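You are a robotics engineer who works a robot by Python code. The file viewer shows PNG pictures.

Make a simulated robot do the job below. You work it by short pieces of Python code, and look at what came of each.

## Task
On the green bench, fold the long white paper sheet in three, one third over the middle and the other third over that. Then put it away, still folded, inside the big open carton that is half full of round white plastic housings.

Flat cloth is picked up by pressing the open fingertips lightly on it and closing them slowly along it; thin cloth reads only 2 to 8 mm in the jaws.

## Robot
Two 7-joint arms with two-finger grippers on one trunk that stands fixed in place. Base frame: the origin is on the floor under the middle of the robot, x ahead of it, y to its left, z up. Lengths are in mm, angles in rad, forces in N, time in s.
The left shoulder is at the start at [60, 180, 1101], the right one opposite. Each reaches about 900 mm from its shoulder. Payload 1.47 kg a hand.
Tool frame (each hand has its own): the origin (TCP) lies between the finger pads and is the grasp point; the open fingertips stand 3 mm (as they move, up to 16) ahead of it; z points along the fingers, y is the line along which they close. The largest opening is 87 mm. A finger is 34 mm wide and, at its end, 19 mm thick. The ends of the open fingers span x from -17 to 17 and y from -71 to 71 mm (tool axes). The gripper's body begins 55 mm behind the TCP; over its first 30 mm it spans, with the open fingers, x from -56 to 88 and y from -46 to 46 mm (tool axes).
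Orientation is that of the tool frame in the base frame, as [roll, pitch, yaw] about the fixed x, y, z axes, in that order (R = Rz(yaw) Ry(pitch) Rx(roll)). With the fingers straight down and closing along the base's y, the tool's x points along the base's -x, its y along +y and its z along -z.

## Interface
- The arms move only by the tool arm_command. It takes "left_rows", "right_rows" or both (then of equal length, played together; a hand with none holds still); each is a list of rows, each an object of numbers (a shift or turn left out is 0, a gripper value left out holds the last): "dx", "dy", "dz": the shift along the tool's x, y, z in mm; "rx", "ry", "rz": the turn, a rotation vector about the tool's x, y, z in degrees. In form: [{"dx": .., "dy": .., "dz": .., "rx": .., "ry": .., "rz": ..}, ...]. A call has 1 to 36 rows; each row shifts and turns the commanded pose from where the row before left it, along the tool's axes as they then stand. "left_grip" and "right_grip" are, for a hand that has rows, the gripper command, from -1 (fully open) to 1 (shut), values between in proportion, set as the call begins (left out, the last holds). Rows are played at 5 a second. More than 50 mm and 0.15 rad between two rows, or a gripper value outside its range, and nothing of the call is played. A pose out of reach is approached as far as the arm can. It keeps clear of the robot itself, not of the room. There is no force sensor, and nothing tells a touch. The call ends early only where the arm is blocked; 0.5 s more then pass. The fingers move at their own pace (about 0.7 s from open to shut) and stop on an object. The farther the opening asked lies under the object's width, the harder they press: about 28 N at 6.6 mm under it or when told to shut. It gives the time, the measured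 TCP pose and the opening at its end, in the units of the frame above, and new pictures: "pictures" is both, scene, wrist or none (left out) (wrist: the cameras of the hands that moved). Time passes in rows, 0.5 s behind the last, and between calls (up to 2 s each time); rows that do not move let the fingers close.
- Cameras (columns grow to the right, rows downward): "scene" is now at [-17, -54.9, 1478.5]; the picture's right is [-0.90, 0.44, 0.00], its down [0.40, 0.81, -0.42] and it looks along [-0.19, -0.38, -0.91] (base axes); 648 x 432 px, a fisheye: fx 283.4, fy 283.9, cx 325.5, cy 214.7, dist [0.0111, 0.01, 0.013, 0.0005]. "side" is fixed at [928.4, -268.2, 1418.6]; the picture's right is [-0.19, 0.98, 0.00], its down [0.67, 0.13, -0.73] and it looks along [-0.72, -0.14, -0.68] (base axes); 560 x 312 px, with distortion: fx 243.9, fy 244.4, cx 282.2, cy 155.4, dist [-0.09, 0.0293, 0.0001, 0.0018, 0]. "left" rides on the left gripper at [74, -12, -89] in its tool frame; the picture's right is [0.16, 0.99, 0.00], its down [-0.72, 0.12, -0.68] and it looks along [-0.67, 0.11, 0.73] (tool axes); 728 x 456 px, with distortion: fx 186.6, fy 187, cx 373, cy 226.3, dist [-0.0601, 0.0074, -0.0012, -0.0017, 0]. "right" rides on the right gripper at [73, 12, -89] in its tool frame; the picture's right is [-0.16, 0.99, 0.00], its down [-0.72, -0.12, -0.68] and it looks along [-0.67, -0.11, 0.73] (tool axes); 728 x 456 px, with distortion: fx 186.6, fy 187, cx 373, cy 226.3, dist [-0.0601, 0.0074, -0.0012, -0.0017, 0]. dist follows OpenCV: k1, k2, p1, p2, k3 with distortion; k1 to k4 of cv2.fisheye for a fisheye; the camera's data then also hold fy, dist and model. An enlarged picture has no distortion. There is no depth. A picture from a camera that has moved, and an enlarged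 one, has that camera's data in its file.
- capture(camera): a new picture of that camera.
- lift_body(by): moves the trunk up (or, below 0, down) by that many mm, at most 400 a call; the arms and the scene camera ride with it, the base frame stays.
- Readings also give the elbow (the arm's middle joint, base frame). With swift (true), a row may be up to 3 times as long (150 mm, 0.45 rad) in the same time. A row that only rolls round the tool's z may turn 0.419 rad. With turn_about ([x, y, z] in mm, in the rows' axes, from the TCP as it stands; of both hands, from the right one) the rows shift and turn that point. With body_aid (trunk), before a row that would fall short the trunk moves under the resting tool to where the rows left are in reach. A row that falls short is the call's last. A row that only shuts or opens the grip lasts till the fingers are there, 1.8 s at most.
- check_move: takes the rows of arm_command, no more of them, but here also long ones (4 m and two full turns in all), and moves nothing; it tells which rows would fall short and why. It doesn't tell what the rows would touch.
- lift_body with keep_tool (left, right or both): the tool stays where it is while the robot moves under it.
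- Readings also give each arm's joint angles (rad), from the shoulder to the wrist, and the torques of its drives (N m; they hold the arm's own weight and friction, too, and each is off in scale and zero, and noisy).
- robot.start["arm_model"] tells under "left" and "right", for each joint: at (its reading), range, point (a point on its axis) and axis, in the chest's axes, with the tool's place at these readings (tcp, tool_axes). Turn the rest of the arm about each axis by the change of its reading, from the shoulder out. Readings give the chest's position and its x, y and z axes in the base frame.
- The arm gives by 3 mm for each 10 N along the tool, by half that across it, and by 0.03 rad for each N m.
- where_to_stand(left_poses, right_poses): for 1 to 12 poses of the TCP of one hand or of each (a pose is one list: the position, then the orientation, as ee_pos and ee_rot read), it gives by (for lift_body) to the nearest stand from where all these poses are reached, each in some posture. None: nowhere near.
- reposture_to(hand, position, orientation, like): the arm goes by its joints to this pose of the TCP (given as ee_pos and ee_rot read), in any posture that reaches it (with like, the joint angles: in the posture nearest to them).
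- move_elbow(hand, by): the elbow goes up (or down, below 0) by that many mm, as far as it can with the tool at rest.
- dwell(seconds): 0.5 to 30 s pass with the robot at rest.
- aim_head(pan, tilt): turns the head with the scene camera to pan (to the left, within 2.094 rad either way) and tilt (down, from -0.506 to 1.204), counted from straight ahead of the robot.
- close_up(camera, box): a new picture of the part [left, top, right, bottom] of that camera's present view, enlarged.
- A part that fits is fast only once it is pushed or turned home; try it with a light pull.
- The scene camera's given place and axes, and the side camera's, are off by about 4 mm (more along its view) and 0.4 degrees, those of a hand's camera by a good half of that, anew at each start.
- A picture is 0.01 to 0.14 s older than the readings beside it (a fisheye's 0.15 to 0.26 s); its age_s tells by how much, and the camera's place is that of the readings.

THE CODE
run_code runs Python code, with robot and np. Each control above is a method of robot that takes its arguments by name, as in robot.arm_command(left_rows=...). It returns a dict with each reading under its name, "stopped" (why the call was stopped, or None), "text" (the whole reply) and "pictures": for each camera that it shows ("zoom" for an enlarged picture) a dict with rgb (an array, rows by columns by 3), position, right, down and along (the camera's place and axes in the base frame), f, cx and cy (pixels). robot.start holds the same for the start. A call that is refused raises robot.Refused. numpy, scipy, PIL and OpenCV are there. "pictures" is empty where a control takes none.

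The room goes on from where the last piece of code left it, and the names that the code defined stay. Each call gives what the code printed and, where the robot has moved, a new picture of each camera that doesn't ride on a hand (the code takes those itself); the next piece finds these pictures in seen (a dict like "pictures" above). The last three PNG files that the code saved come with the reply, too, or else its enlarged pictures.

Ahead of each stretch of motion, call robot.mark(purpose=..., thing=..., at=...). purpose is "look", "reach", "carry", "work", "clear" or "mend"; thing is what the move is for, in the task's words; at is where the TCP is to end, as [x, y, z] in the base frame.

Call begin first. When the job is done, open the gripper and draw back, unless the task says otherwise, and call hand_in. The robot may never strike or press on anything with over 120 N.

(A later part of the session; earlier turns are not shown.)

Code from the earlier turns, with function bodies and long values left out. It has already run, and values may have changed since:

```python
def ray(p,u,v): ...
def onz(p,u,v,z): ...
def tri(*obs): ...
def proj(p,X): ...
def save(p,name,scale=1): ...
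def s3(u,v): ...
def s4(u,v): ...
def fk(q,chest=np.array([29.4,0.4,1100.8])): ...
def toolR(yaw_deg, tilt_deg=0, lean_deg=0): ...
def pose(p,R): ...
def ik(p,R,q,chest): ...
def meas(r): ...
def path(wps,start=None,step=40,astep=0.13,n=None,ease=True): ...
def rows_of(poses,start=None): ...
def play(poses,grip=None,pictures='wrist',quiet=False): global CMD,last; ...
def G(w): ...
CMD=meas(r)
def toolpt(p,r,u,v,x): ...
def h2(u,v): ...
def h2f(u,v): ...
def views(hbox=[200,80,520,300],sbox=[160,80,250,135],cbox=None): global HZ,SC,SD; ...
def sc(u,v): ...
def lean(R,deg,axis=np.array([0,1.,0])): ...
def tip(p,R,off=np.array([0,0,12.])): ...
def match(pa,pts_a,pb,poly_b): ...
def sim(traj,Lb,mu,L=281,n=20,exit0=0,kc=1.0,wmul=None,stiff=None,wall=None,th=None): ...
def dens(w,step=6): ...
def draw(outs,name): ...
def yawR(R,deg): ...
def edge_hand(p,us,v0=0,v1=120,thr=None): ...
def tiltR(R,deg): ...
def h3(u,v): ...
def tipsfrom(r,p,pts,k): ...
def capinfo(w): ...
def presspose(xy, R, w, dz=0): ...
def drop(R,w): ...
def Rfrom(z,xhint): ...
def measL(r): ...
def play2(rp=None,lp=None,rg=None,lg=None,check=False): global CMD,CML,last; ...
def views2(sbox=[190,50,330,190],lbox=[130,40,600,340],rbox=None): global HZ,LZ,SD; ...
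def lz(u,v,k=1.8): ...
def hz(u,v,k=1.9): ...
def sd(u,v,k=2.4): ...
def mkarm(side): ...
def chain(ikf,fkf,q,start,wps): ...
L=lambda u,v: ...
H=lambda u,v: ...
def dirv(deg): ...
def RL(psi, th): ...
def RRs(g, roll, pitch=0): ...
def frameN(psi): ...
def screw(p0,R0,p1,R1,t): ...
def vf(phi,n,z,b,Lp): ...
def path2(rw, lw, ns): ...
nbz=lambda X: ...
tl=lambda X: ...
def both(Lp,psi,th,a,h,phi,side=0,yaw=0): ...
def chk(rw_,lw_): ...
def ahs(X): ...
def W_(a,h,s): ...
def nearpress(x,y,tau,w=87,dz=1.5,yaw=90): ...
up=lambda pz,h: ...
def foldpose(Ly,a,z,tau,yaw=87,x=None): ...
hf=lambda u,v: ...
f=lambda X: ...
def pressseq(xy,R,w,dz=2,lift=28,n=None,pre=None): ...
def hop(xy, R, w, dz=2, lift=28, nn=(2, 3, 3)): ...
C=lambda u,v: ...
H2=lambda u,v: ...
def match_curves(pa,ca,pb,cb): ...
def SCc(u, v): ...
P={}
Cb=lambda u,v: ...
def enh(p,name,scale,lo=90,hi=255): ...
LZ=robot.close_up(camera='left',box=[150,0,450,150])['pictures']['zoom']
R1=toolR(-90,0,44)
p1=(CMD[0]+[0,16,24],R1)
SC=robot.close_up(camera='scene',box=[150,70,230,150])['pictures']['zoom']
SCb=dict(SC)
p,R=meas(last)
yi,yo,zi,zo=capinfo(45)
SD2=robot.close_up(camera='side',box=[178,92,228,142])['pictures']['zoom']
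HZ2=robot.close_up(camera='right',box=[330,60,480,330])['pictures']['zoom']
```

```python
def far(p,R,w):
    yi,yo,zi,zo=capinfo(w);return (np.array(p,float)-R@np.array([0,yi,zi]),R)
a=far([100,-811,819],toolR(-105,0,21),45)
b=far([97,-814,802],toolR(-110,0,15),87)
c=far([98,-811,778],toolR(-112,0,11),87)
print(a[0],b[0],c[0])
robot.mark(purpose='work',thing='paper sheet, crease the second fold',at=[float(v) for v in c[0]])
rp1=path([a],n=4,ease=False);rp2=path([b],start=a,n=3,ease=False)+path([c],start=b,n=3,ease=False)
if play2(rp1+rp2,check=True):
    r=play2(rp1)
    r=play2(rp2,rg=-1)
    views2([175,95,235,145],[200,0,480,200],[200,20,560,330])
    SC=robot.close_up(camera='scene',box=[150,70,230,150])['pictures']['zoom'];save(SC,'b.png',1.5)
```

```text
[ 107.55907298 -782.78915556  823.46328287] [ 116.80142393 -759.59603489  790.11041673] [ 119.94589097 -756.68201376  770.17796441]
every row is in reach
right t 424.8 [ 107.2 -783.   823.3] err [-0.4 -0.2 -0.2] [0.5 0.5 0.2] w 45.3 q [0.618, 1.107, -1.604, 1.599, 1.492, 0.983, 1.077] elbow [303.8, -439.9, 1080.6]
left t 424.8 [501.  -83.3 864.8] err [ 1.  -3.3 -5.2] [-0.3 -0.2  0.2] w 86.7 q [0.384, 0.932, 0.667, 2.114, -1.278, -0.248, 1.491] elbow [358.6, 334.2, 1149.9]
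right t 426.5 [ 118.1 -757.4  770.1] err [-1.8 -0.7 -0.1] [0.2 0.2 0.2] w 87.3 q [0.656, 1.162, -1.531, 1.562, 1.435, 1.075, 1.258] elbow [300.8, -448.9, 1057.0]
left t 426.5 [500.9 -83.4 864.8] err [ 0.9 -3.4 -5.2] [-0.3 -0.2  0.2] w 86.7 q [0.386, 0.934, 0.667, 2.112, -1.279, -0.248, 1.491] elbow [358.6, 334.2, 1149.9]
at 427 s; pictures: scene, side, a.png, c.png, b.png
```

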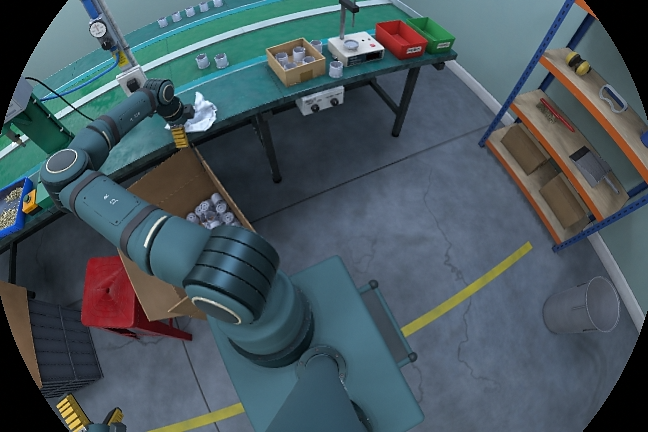

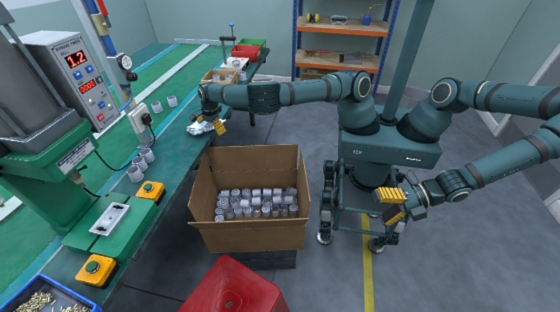

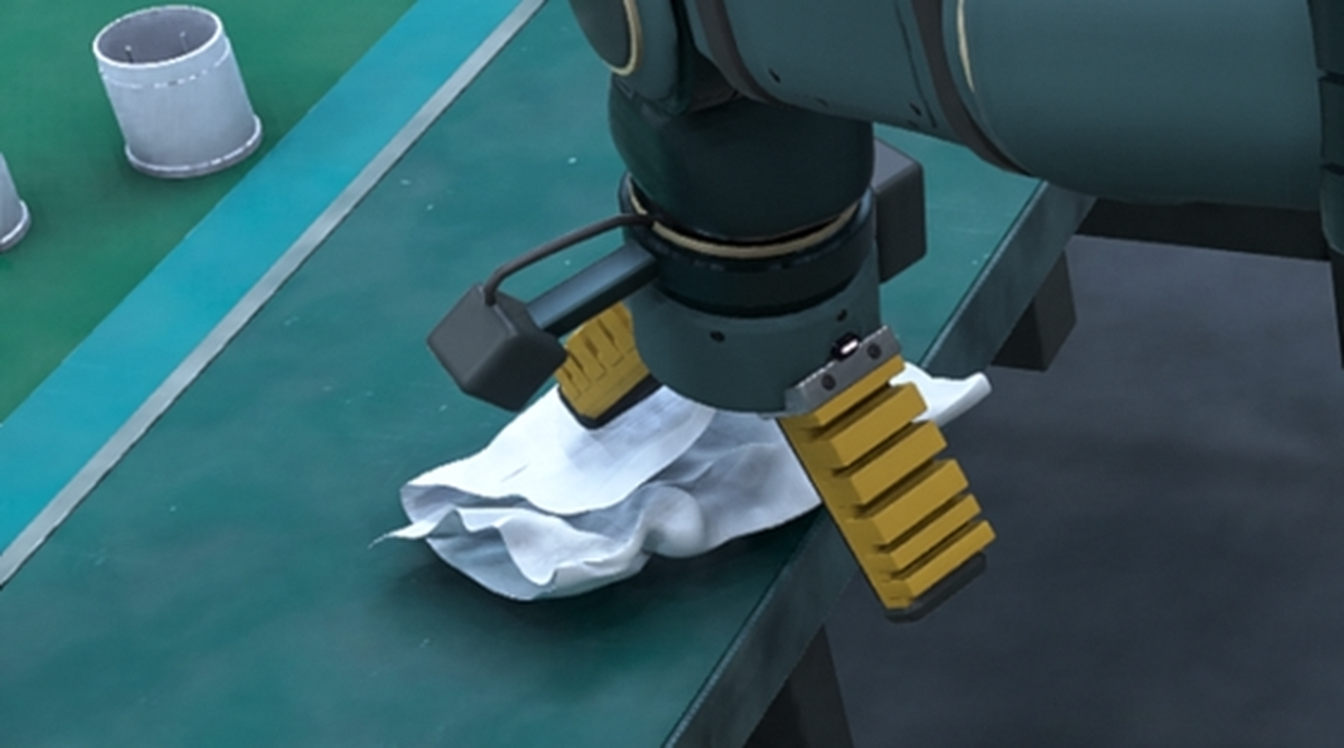

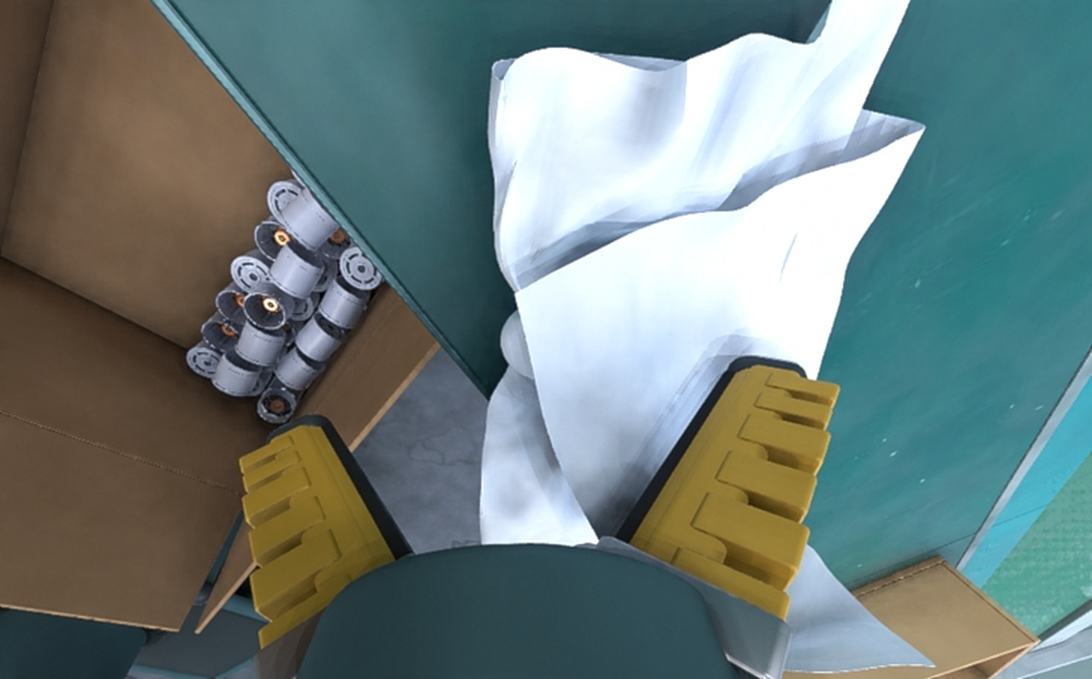

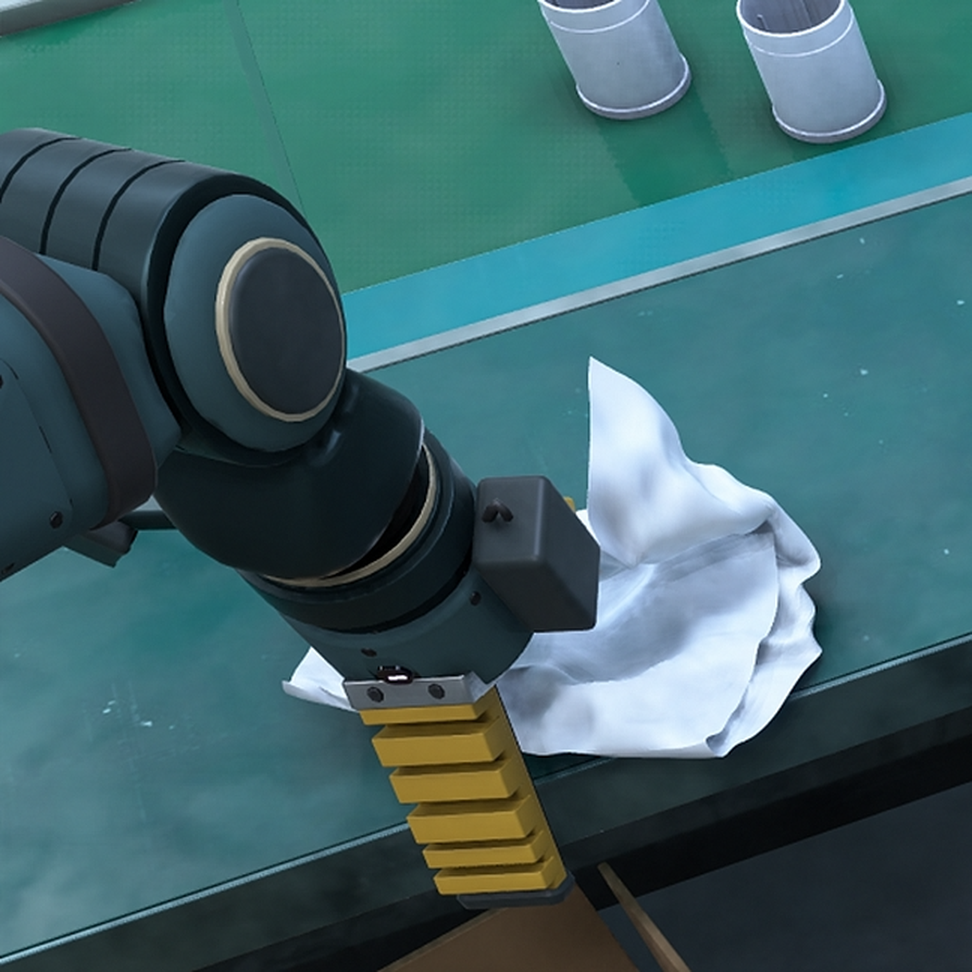

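```python
SCb=dict(SC);SCb['position']=np.array(SC['position'],float)+[0,11,0]
for nm,obs in dict(A1=(H(935,666),Cb(591,356)),foot_px=(sd(548,590),H(495,62),Cb(283,685)),foot_mx=(sd(988,385),Cb(720,755)),A2=(sd(590,510),H(517,293)),NB=(sd(370,545),),kink=(sd(402,490),H(923,127)),h2=(sd(487,447),H(846,268)),h3=(sd(553,387),H(822,372))).items():
    if len(obs)>1:P[nm]=tri(*obs);print(nm,P[nm])
print(np.linalg.norm(P['A2'][0]-P['kink'][0]),np.linalg.norm(P['foot_px'][0]-P['kink'][0]),np.linalg.norm(P['A2'][0]-P['A1'][0]))
for X,e in match_curves(H,[(517,293),(600,252),(670,220),(740,208),(800,178),(870,157)],sd,[(705,420),(680,455),(640,482),(610,503),(585,511),(555,512),(520,497),(490,497),(450,487),(405,486)]): print(X,e)
print('B tip',onz(*Cb(775,532),800),onz(*Cb(775,532),780))
```

```text
A1 (array([  47.3, -819.5,  846. ]), [0.7, 0.7])
foot_px (array([ 188.8, -791.4,  783.1]), [4.2, 0.5, 3.9])
foot_mx (array([  63.5, -701.9,  779.7]), [1.6, 1.6])
A2 (array([ 166.1, -779.9,  795. ]), [3.0, 3.0])
kink (array([ 132.8, -869.9,  766.5]), [2.7, 2.7])
h2 (array([ 107. , -855.1,  765.9]), [2.7, 2.7])
h3 (array([  -3.3, -898.3,  706.6]), [0.1, 0.1])
100.10564419651871 97.84584814901449 135.21316503950345
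[ 163.4 -777.7  794.1] [0.1, 0.1]
[ 156.9 -795.2  783.8] [0.0, 0.0]
[ 153.8 -809.6  782.6] [0.1, 0.1]
[ 144.2 -826.9  775.5] [0.0, 0.0]
[ 141.7 -840.5  774.3] [0.1, 0.1]
[ 131.7 -863.   765.5] [0.0, 0.0]
B tip [  16.94286794 -772.48977229  800.        ] [  18.11127353 -797.64736843  780.        ]
at 427 s; pictures: none, as the robot has not moved
```

```python
d=far([96,-813,751],toolR(-116,0,4),87)
print(d[0])
robot.mark(purpose='work',thing='paper sheet, crease the second fold',at=[float(v) for v in d[0]])
mid=far([97,-812,760],toolR(-115,0,6),87)
rp=path([mid],n=2,ease=False)+path([d],start=mid,n=3,ease=False)
if play2(rp,check=True):
    t0=np.array(last['right_joint torques'])
    r=play2(rp);print(np.array(r['right_joint torques'])-t0)
    views2([175,95,235,145],[200,0,480,200],[200,20,560,330])
    SC=robot.close_up(camera='scene',box=[150,70,230,150])['pictures']['zoom'];save(SC,'b.png',1.5)
```

```text
[ 121.90792179 -759.88088842  750.37584223]
every row is in reach
right t 428.0 [ 120.  -759.9  751. ] err [-1.9 -0.   0.6] [0.1 0.5 0.3] w 87.3 q [0.738, 1.189, -1.497, 1.442, 1.391, 1.19, 1.393] elbow [286.4, -463.3, 1037.9]
left t 428.0 [501.  -83.  864.8] err [ 1.  -3.  -5.2] [-0.3 -0.2  0.2] w 86.7 q [0.386, 0.932, 0.668, 2.114, -1.279, -0.246, 1.492] elbow [358.6, 334.2, 1149.9]
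[ 0.63  0.77  1.48  0.5  -0.14  0.21  0.08]
at 428 s; pictures: scene, side, a.png, c.png, b.png
```

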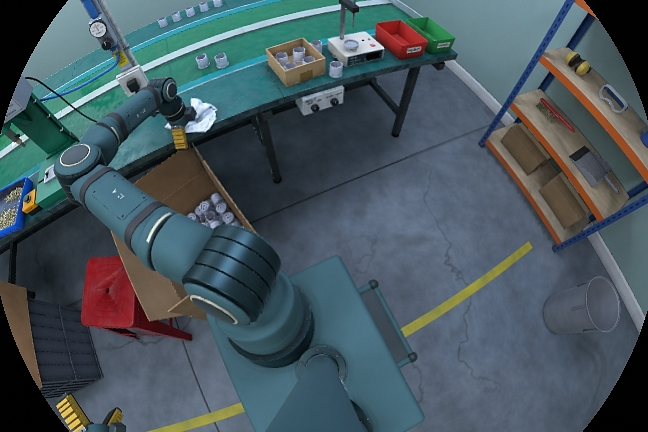

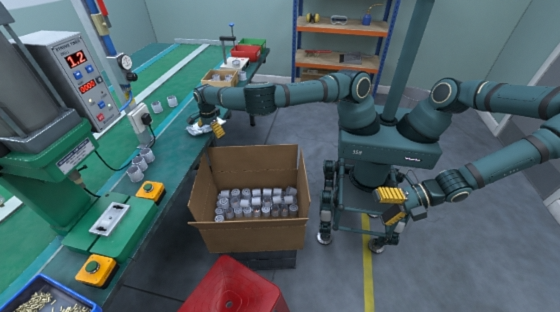

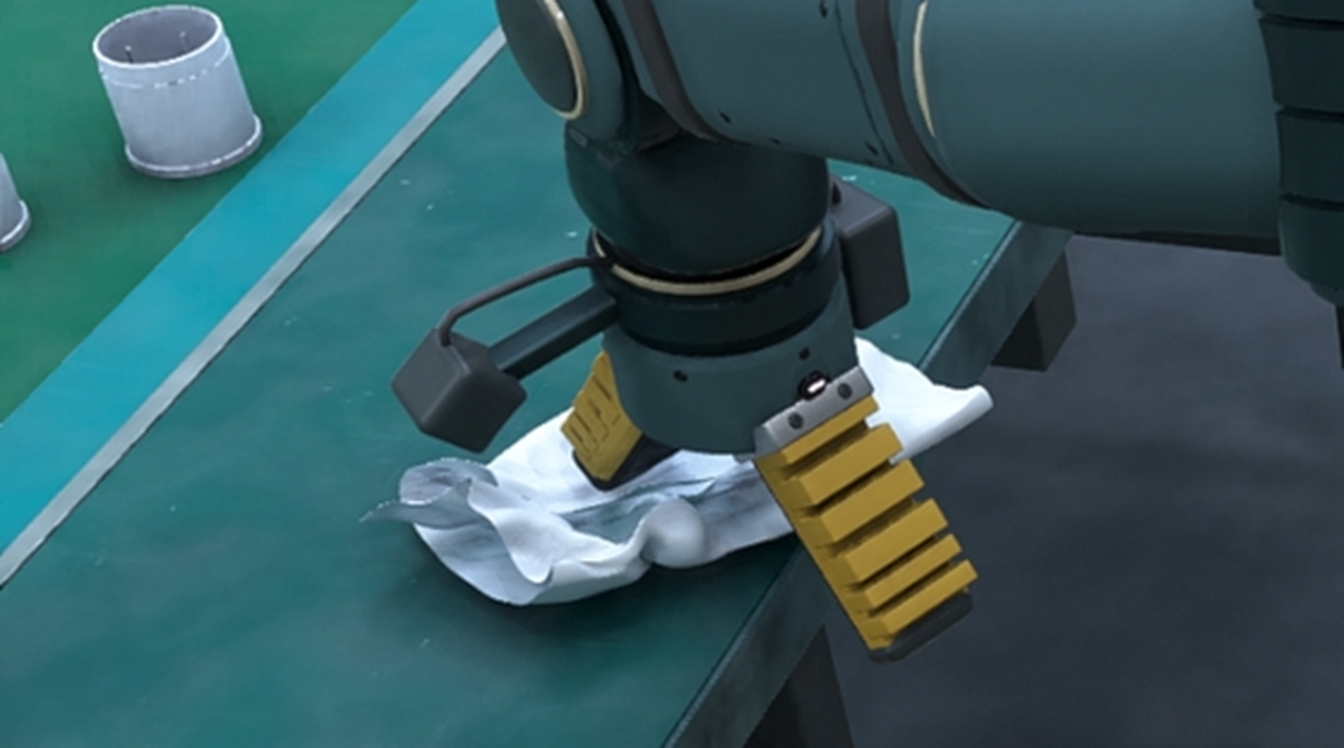

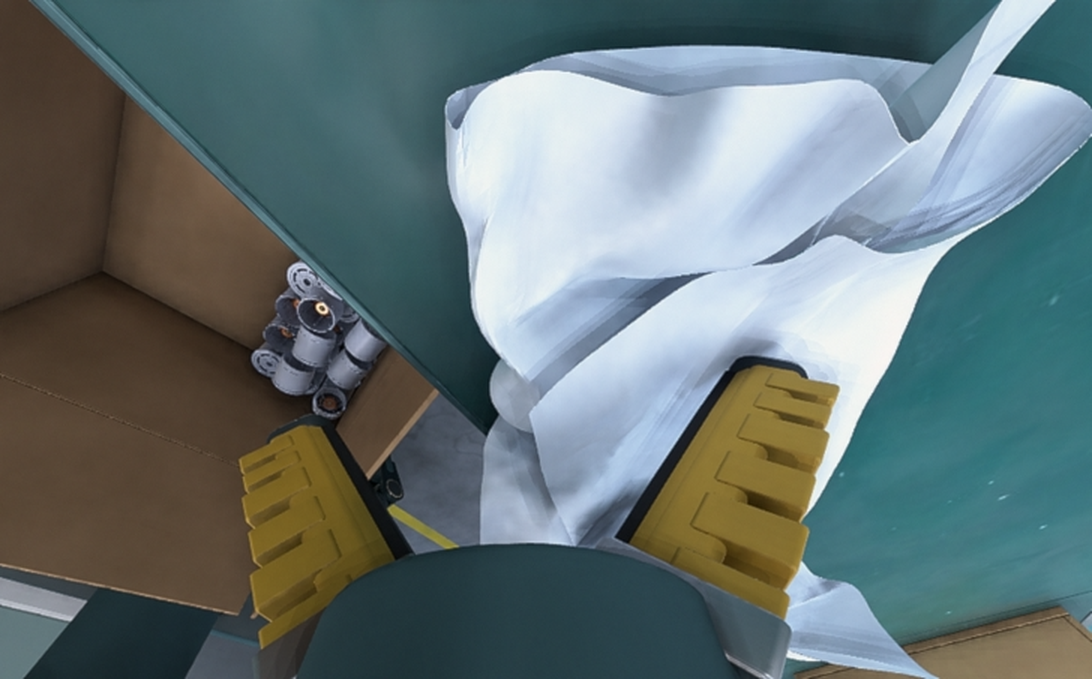

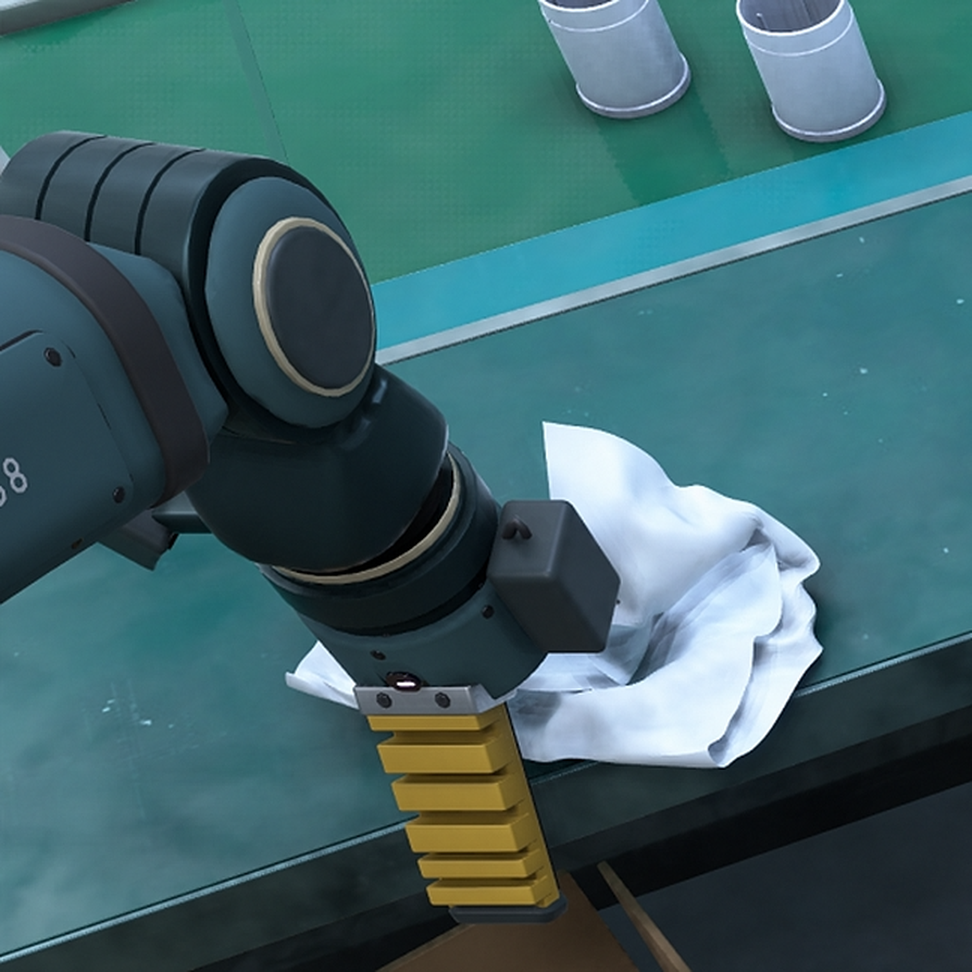

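```python
HZ=robot.close_up(camera='right',box=[280,0,640,400])['pictures']['zoom'];save(HZ,'c.png',1.5)
SD2=robot.close_up(camera='side',box=[182,112,227,142])['pictures']['zoom'];save(SD2,'a.png',2.4)
SC2=robot.close_up(camera='scene',box=[175,92,225,142])['pictures']['zoom'];save(SC2,'b.png',1.5)
```

```text
at 428 s; pictures: c.png, a.png, b.png
```

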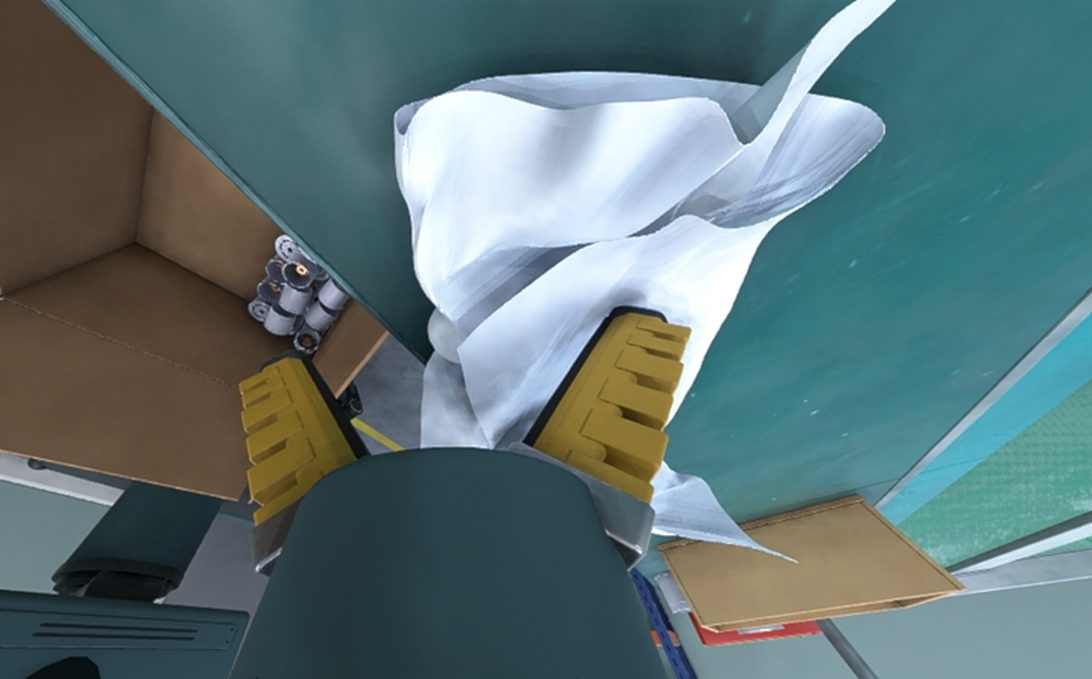

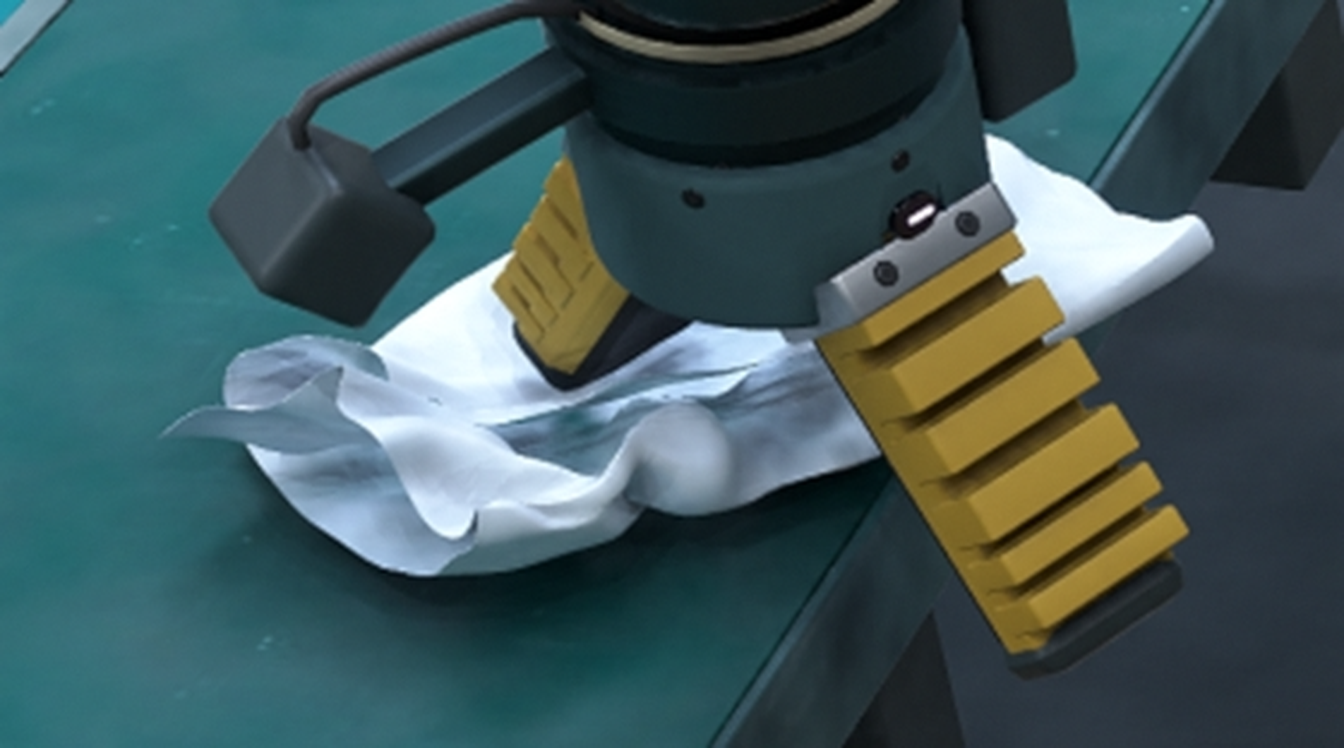

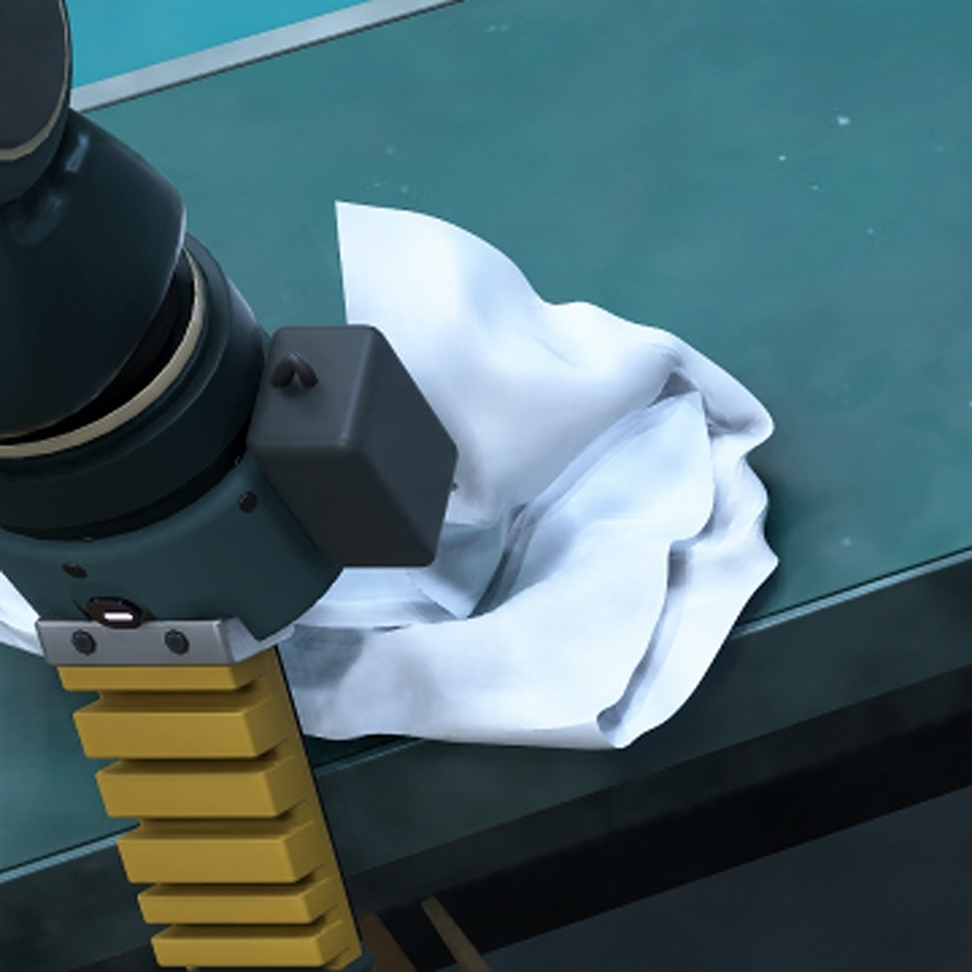

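```python
def bias(p):
    q=dict(p);q['position']=np.array(p['position'],float)+[0,11,0];return q
S2=lambda u,v:(SD2,u/2.4,v/2.4);C2=lambda u,v:(bias(SC2),u/1.5,v/1.5)
Hc=np.array([70,-833.]);es=np.array([.55,.835]);et=np.array([.835,-.55])
def st(X): return (round(float((X[:2]-Hc)@es)),round(float((X[:2]-Hc)@et)),round(float(X[2]-750.5)))
for nm,obs in dict(A1=(H(797,562),C2(336,202)),A2=(H(457,350),S2(758,366)),foot_px=(H(397,112),S2(470,545)),foot_mx=(S2(1212,240),C2(622,747)),kink=(H(884,130),S2(228,380)),loopend=(H(760,235),S2(385,372)),w=(H(690,217),S2(440,403))).items():
    P[nm]=tri(*obs);print(nm,P[nm],st(P[nm][0]))
for nm,uv in dict(NF=(697,392),bump=(680,340),e1=(773,428),e2=(778,563),e3=(545,303),e4=(480,530)).items():
    print(nm,[st(onz(*C2(*uv),z)) for z in (755,775,795)])
print(st(np.array([96,-813,751])))
```

```text
A1 (array([  71.9, -822.2,  826.5]), [0.7, 0.7]) (10, -4, 76)
A2 (array([ 129.9, -768.1,  771.8]), [9.0, 9.0]) (87, 14, 21)
foot_px (array([ 186.6, -792.7,  779. ]), [2.1, 2.1]) (98, 75, 28)
foot_mx (array([  64.2, -701.3,  774.4]), [1.7, 1.7]) (107, -77, 24)
kink (array([ 132.1, -869.5,  769. ]), [3.3, 3.3]) (4, 72, 18)
loopend (array([ 107.9, -858. ,  754.2]), [5.6, 5.6]) (0, 45, 4)
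w (array([ 130.3, -834.8,  764. ]), [6.6, 6.6]) (32, 51, 14)
NF [(-19, -45, 4), (2, -60, 24), (22, -75, 44)]
bump [(-34, -36, 4), (-14, -51, 24), (7, -66, 44)]
e1 [(-10, -66, 4), (10, -80, 24), (30, -95, 44)]
e2 [(31, -80, 4), (50, -94, 24), (68, -108, 44)]
e3 [(-42, 0, 4), (-21, -16, 24), (0, -33, 44)]
e4 [(30, -9, 4), (48, -25, 24), (67, -41, 44)]
(31, 11, 0)
at 428 s; pictures: none, as the robot has not moved
```

```python
for uv in [(760,235),(735,290),(712,345),(690,385),(672,425),(665,465)]:
    print(uv,[st(onz(*H(*uv),z)) for z in (753,762,772)])
print('side sil')
for uv in [(378,342),(430,298),(500,255)]:
    print(uv,[st(onz(*S2(*uv),z)) for z in (753,762,772)])
print('flap side edge')
for uv in [(690,217),(640,236),(580,246),(520,290),(457,350),(470,400),(490,445)]:
    print(uv,[st(onz(*H(*uv),z)) for z in (758,768,778)])
for X,e in match_curves(H,[(640,236),(580,246),(520,290),(457,350)],S2,[(440,403),(480,425),(540,414),(600,395),(680,378),(758,366),(745,385)]): print(st(X),e)
print('scene: V bottom',[st(onz(*C2(470,615),z)) for z in (758,768,778)],[st(onz(*C2(410,572),z)) for z in (758,768,778)])
```

```text
(760, 235) [(-8, 48, 2), (3, 51, 12), (14, 54, 22)]
(735, 290) [(-12, 30, 2), (-1, 35, 12), (11, 40, 22)]
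(712, 345) [(-19, 6, 2), (-7, 13, 12), (6, 21, 22)]
(690, 385) [(-22, -17, 2), (-10, -8, 12), (3, 3, 22)]
(672, 425) [(-29, -48, 2), (-17, -35, 12), (-3, -21, 22)]
(665, 465) [(-47, -92, 2), (-33, -74, 12), (-17, -55, 22)]
side sil
(378, 342) [(-4, 38, 2), (9, 43, 12), (23, 49, 22)]
(430, 298) [(-10, 24, 2), (3, 29, 12), (17, 35, 22)]
(500, 255) [(-13, 7, 2), (0, 12, 12), (14, 18, 22)]
flap side edge
(690, 217) [(22, 55, 8), (31, 58, 18), (39, 60, 28)]
(640, 236) [(34, 51, 8), (42, 54, 18), (49, 57, 28)]
(580, 246) [(51, 49, 8), (56, 52, 18), (61, 55, 28)]
(520, 290) [(67, 37, 8), (70, 42, 18), (73, 46, 28)]
(457, 350) [(87, 15, 8), (88, 23, 18), (89, 30, 28)]
(470, 400) [(82, -12, 8), (83, -1, 18), (85, 10, 28)]
(490, 445) [(72, -46, 8), (74, -31, 18), (77, -17, 28)]
(43, 52, 19) [2.6, 2.6]
(64, 57, 33) [0.0, 0.0]
(74, 47, 30) [0.0, 0.0]
(89, 37, 38) [0.0, 0.0]
scene: V bottom [(58, -18, 8), (67, -26, 18), (76, -34, 28)] [(47, 0, 8), (56, -8, 18), (65, -16, 28)]
at 428 s; pictures: none, as the robot has not moved
```

```python
def W(s,t,h): return np.r_[Hc+s*es+t*et,750.5+h]
wps=[far(W(25,13,22),toolR(-116,0,3),87),far(W(5,20,58),toolR(-116,0,0),87),far(W(-18,22,100),toolR(-114,0,0),87),far(W(-25,15,140),toolR(-112,0,0),87)]
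robot.mark(purpose='mend',thing='paper sheet, skewed second fold',at=[float(v) for v in wps[-1][0]])
rp=path(wps,n=9)
if play2(rp,check=True):
    r=play2(rp)
    views2([170,85,240,145],[200,0,480,200],[250,60,520,330])
    SC=robot.close_up(camera='scene',box=[150,70,230,150])['pictures']['zoom'];save(SC,'b.png',1.5)
```

```text
every row is in reach
right t 430.4 [  90.4 -809.2  893.6] err [-0.5 -1.8 -0.4] [0.2 0.2 0.2] w 87.3 q [0.913, 0.998, -1.566, 1.096, 1.211, 1.51, 1.463] elbow [216.2, -496.0, 1093.8]
left t 430.4 [501.1 -83.2 864.7] err [ 1.1 -3.2 -5.3] [-0.3 -0.2  0.2] w 86.7 q [0.387, 0.93, 0.67, 2.114, -1.283, -0.244, 1.496] elbow [356.4, 336.6, 1146.1]
at 430 s; pictures: scene, side, a.png, c.png, b.png
```

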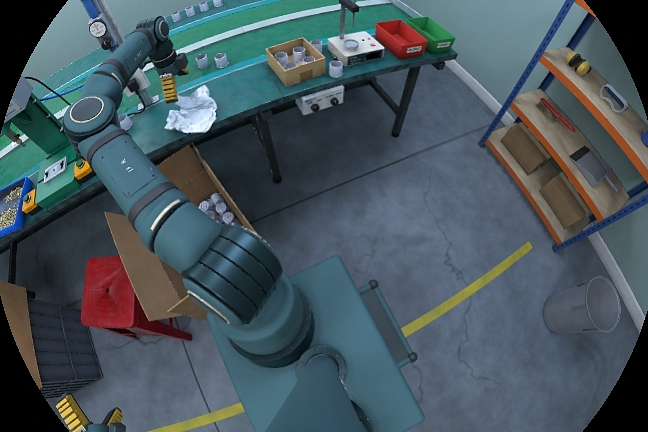

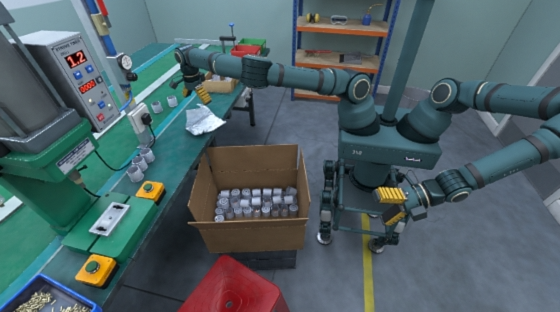

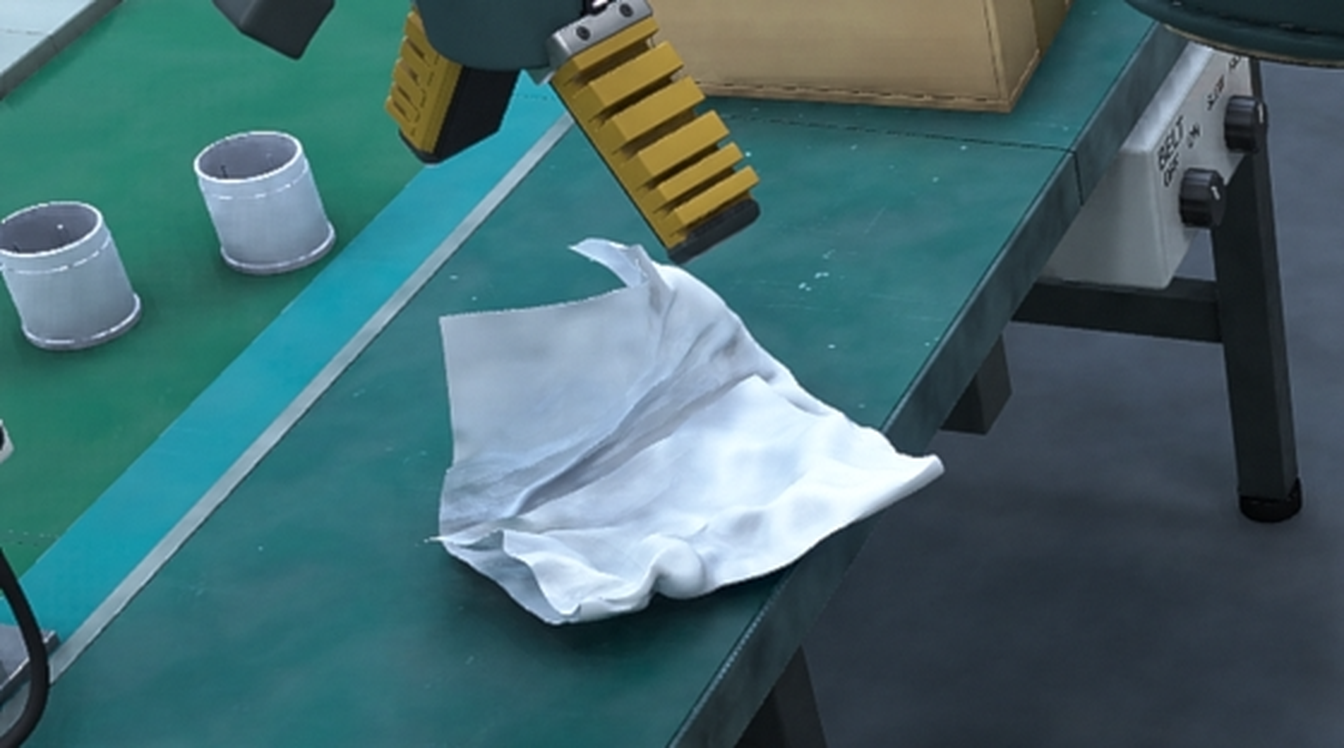

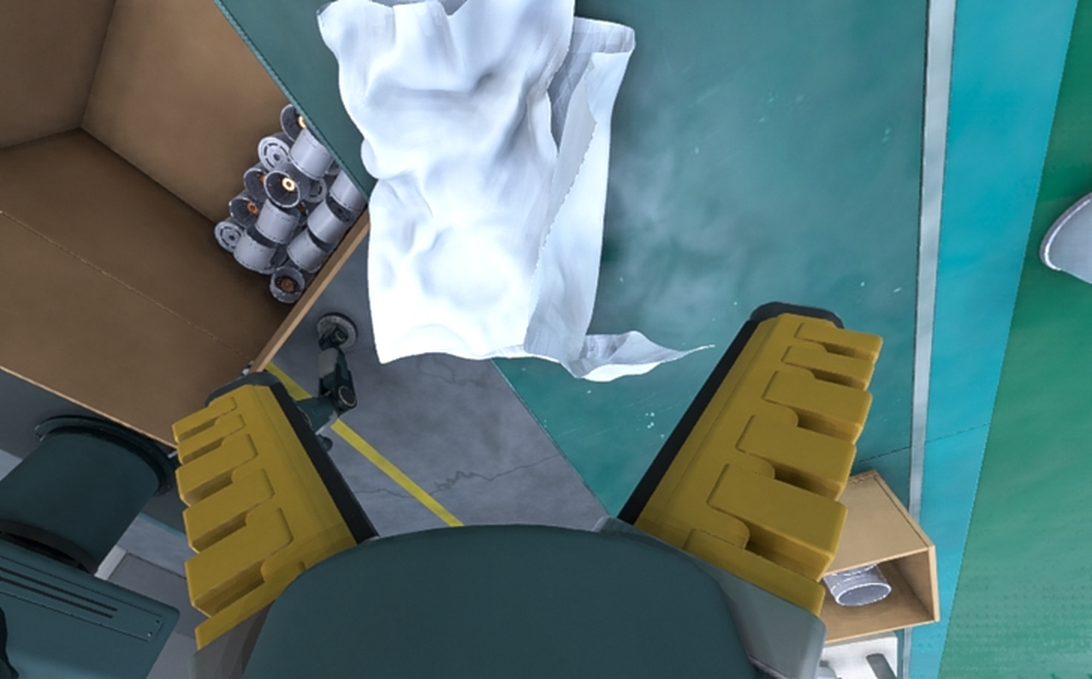

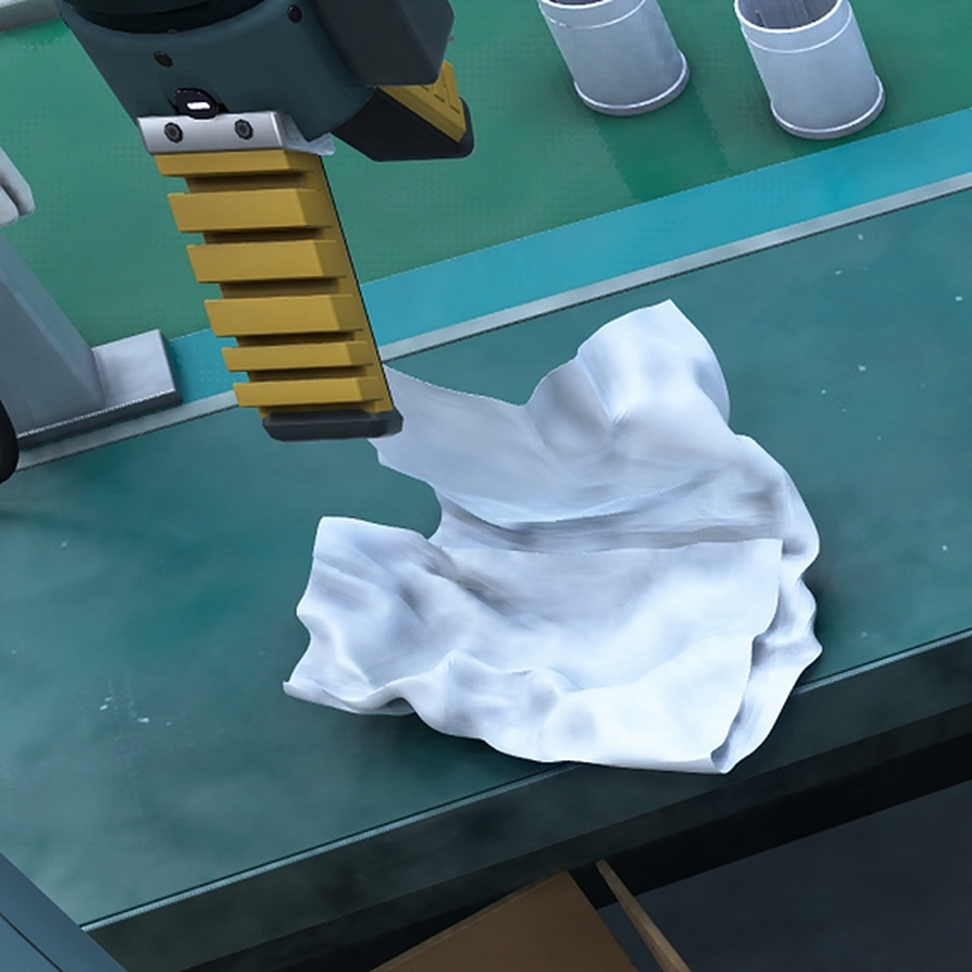

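```python
HZ=robot.close_up(camera='right',box=[280,30,470,200])['pictures']['zoom'];save(HZ,'c.png',1.5)
SD=robot.close_up(camera='side',box=[180,100,230,140])['pictures']['zoom'];save(SD,'a.png',2.4)
SC=robot.close_up(camera='scene',box=[162,82,222,138])['pictures']['zoom'];save(SC,'b.png',1.5)
SCb=bias(SC)
```

```text
at 430 s; pictures: c.png, a.png, b.png
```

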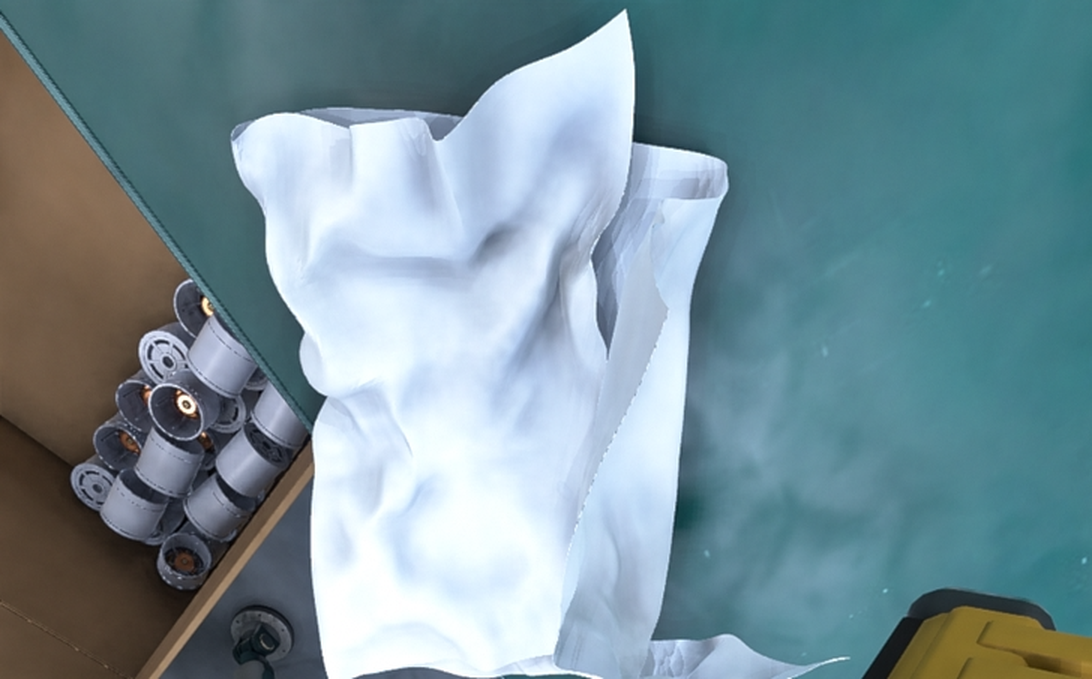

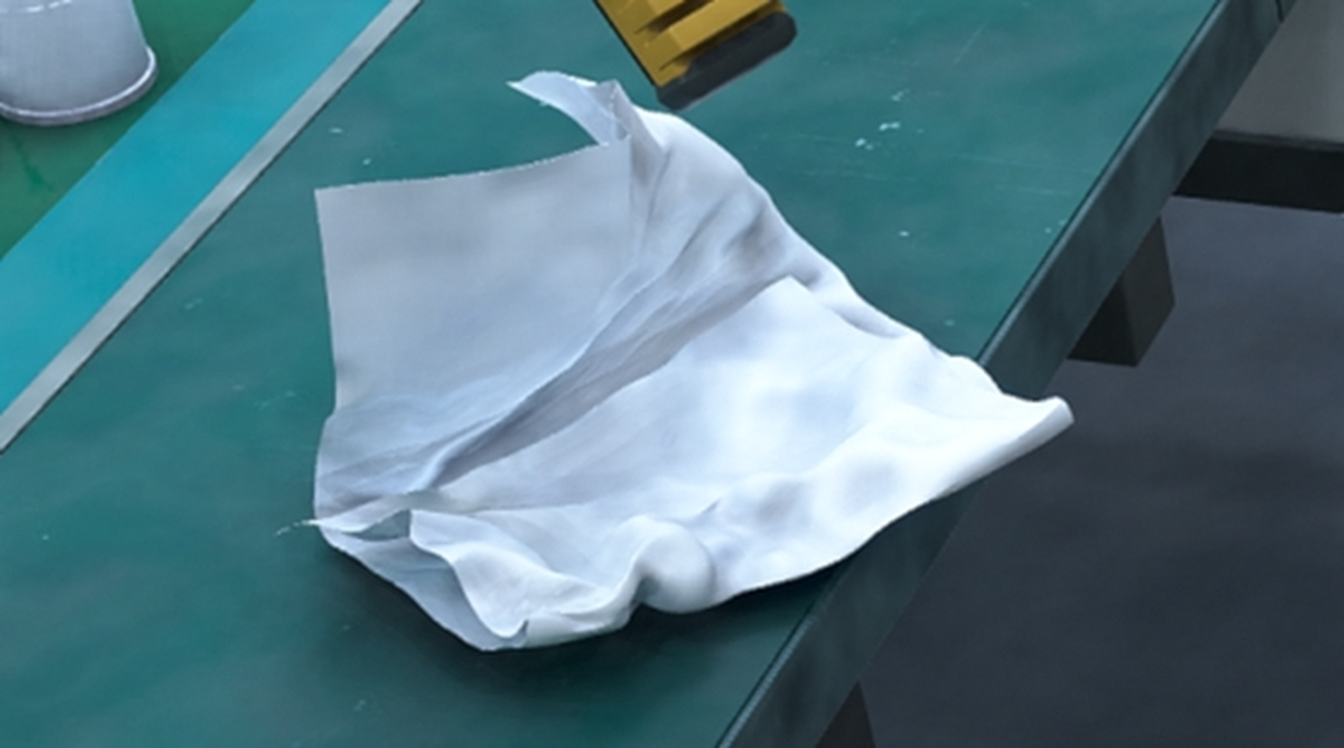

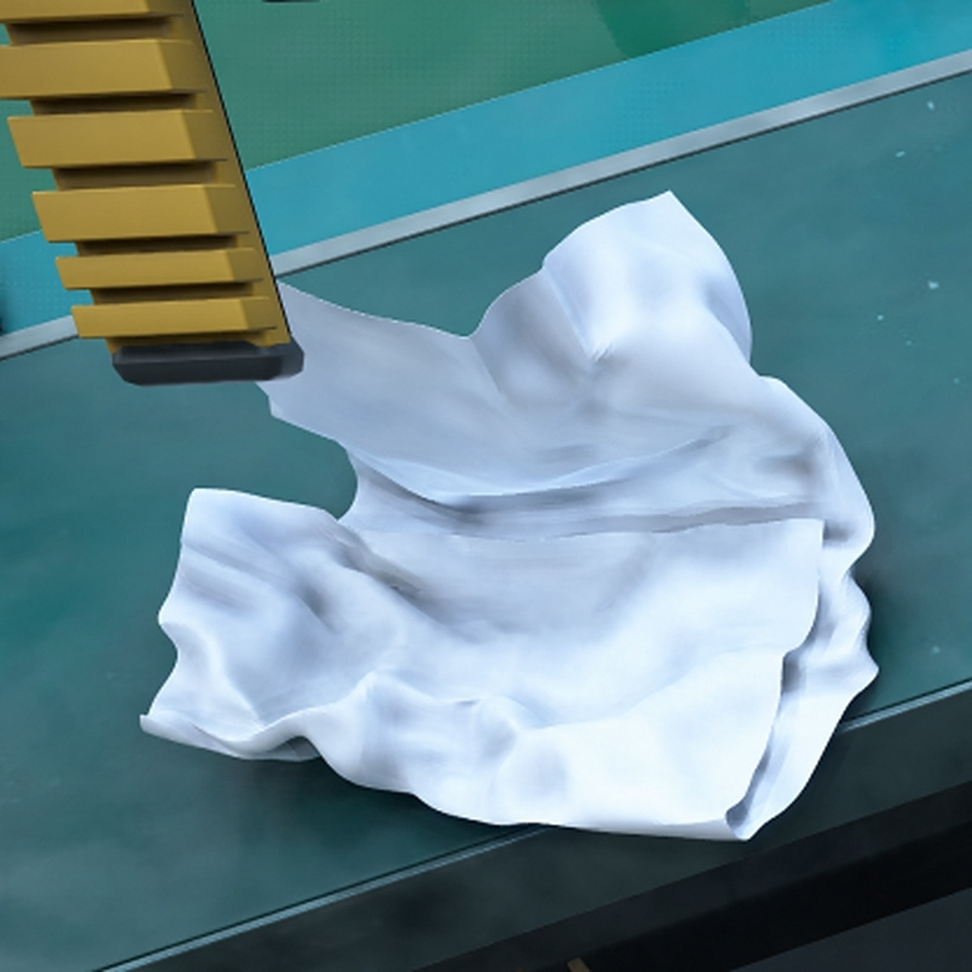

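```python
Cb=lambda u,v:(SCb,u/1.5,v/1.5)
for nm,obs in dict(A2=(sd(316,190),H(667,307)),A1=(sd(508,84),H(850,657),Cb(669,191)),K=(sd(628,143),H(553,660)),K2=(sd(628,143),Cb(473,338)),K3=(H(553,660),Cb(473,338)),foot_px=(sd(500,645),H(232,135),Cb(141,720)),foot_mx=(sd(1072,418),Cb(748,838)),NB=(sd(276,534),H(626,9),Cb(192,490)),NF=(sd(790,276),Cb(822,520)),kink=(sd(318,520),H(727,175)),sidek=(sd(335,410),H(665,198),Cb(272,415)),w1=(sd(540,71),H(730,634)),w2=(sd(618,81),Cb(543,267))).items():
    P[nm]=tri(*obs);print(nm,P[nm],st(P[nm][0]))
print('end edge');
for X,e in match_curves(H,[(667,307),(645,380),(615,440),(590,490),(570,550),(560,610),(553,660)],sd,[(316,190),(400,183),(480,173),(540,160),(590,147),(628,143)]): print(st(X),e)
print('-x edge')
for X,e in match_curves(Cb,[(700,240),(735,280),(748,330),(755,372),(790,388),(835,440),(872,520),(855,575),(870,610),(877,670),(830,740),(790,805)],sd,[(508,84),(540,71),(600,84),(618,81),(640,108),(680,118),(740,165),(790,235),(845,280),(865,305),(920,335),(975,360),(1005,395),(1060,397)]): print(st(X),e)
```

```text
A2 (array([ 124.8, -853.5,  853.6]), [2.8, 2.8]) (13, 57, 103)
A1 (array([  17.5, -866.8,  820.7]), [4.1, 2.1, 2.5]) (-57, -25, 70)
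K (array([  69. , -802. ,  838.9]), [1.0, 1.0]) (25, -18, 88)
K2 (array([  72.4, -800.4,  844.7]), [2.9, 2.9]) (29, -16, 94)
K3 (array([  72.8, -804.6,  844.8]), [0.6, 0.6]) (25, -13, 94)
foot_px (array([ 189.1, -792.7,  781.1]), [2.6, 1.4, 2.6]) (99, 77, 31)
foot_mx (array([  64.3, -701.5,  770.2]), [1.7, 1.7]) (107, -77, 20)
NB (array([ 160.6, -869.5,  780.4]), [4.9, 3.1, 2.4]) (19, 96, 30)
NF (array([  17.8, -797.2,  771.5]), [2.4, 2.4]) (1, -63, 21)
kink (array([ 122. , -883.9,  752.4]), [2.3, 2.3]) (-14, 71, 2)
sidek (array([ 132. , -863.4,  797.7]), [4.5, 2.7, 2.3]) (9, 68, 47)
w1 (array([  47.6, -839.5,  838. ]), [6.2, 6.2]) (-18, -15, 88)
w2 (array([  51. , -812. ,  848.2]), [3.0, 3.0]) (7, -27, 98)
end edge
(13, 57, 103) [2.8, 2.8]
(14, 49, 102) [0.1, 0.1]
(18, 39, 100) [0.0, 0.0]
(21, 29, 98) [0.0, 0.0]
(24, 16, 96) [0.0, 0.0]
(25, 0, 93) [0.0, 0.0]
(25, -16, 90) [0.0, 0.0]
-x edge
(-42, -37, 72) [0.0, 0.0]
(-33, -48, 68) [0.0, 0.0]
(-22, -52, 62) [0.0, 0.0]
(-12, -56, 59) [0.2, 0.2]
(-16, -61, 52) [0.2, 0.2]
(-14, -68, 37) [0.0, 0.0]
(-5, -74, 20) [0.2, 0.2]
(13, -74, 18) [0.0, 0.0]
(17, -76, 10) [0.1, 0.1]
(33, -82, 6) [0.1, 0.1]
(63, -80, 11) [0.0, 0.0]
(89, -80, 15) [0.0, 0.0]
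at 430 s; pictures: none, as the robot has not moved
```

```python
HZ2=robot.close_up(camera='right',box=[360,170,450,226])['pictures']['zoom'];save(HZ2,'c.png',1.5)
SD2=robot.close_up(camera='side',box=[192,101,218,119])['pictures']['zoom'];save(SD2,'a.png',2.4)
SC2=robot.close_up(camera='scene',box=[187,90,219,120])['pictures']['zoom'];enh(SC2,'b.png',1.5,120)
```

```text
at 430 s; pictures: c.png, a.png, b.png
```

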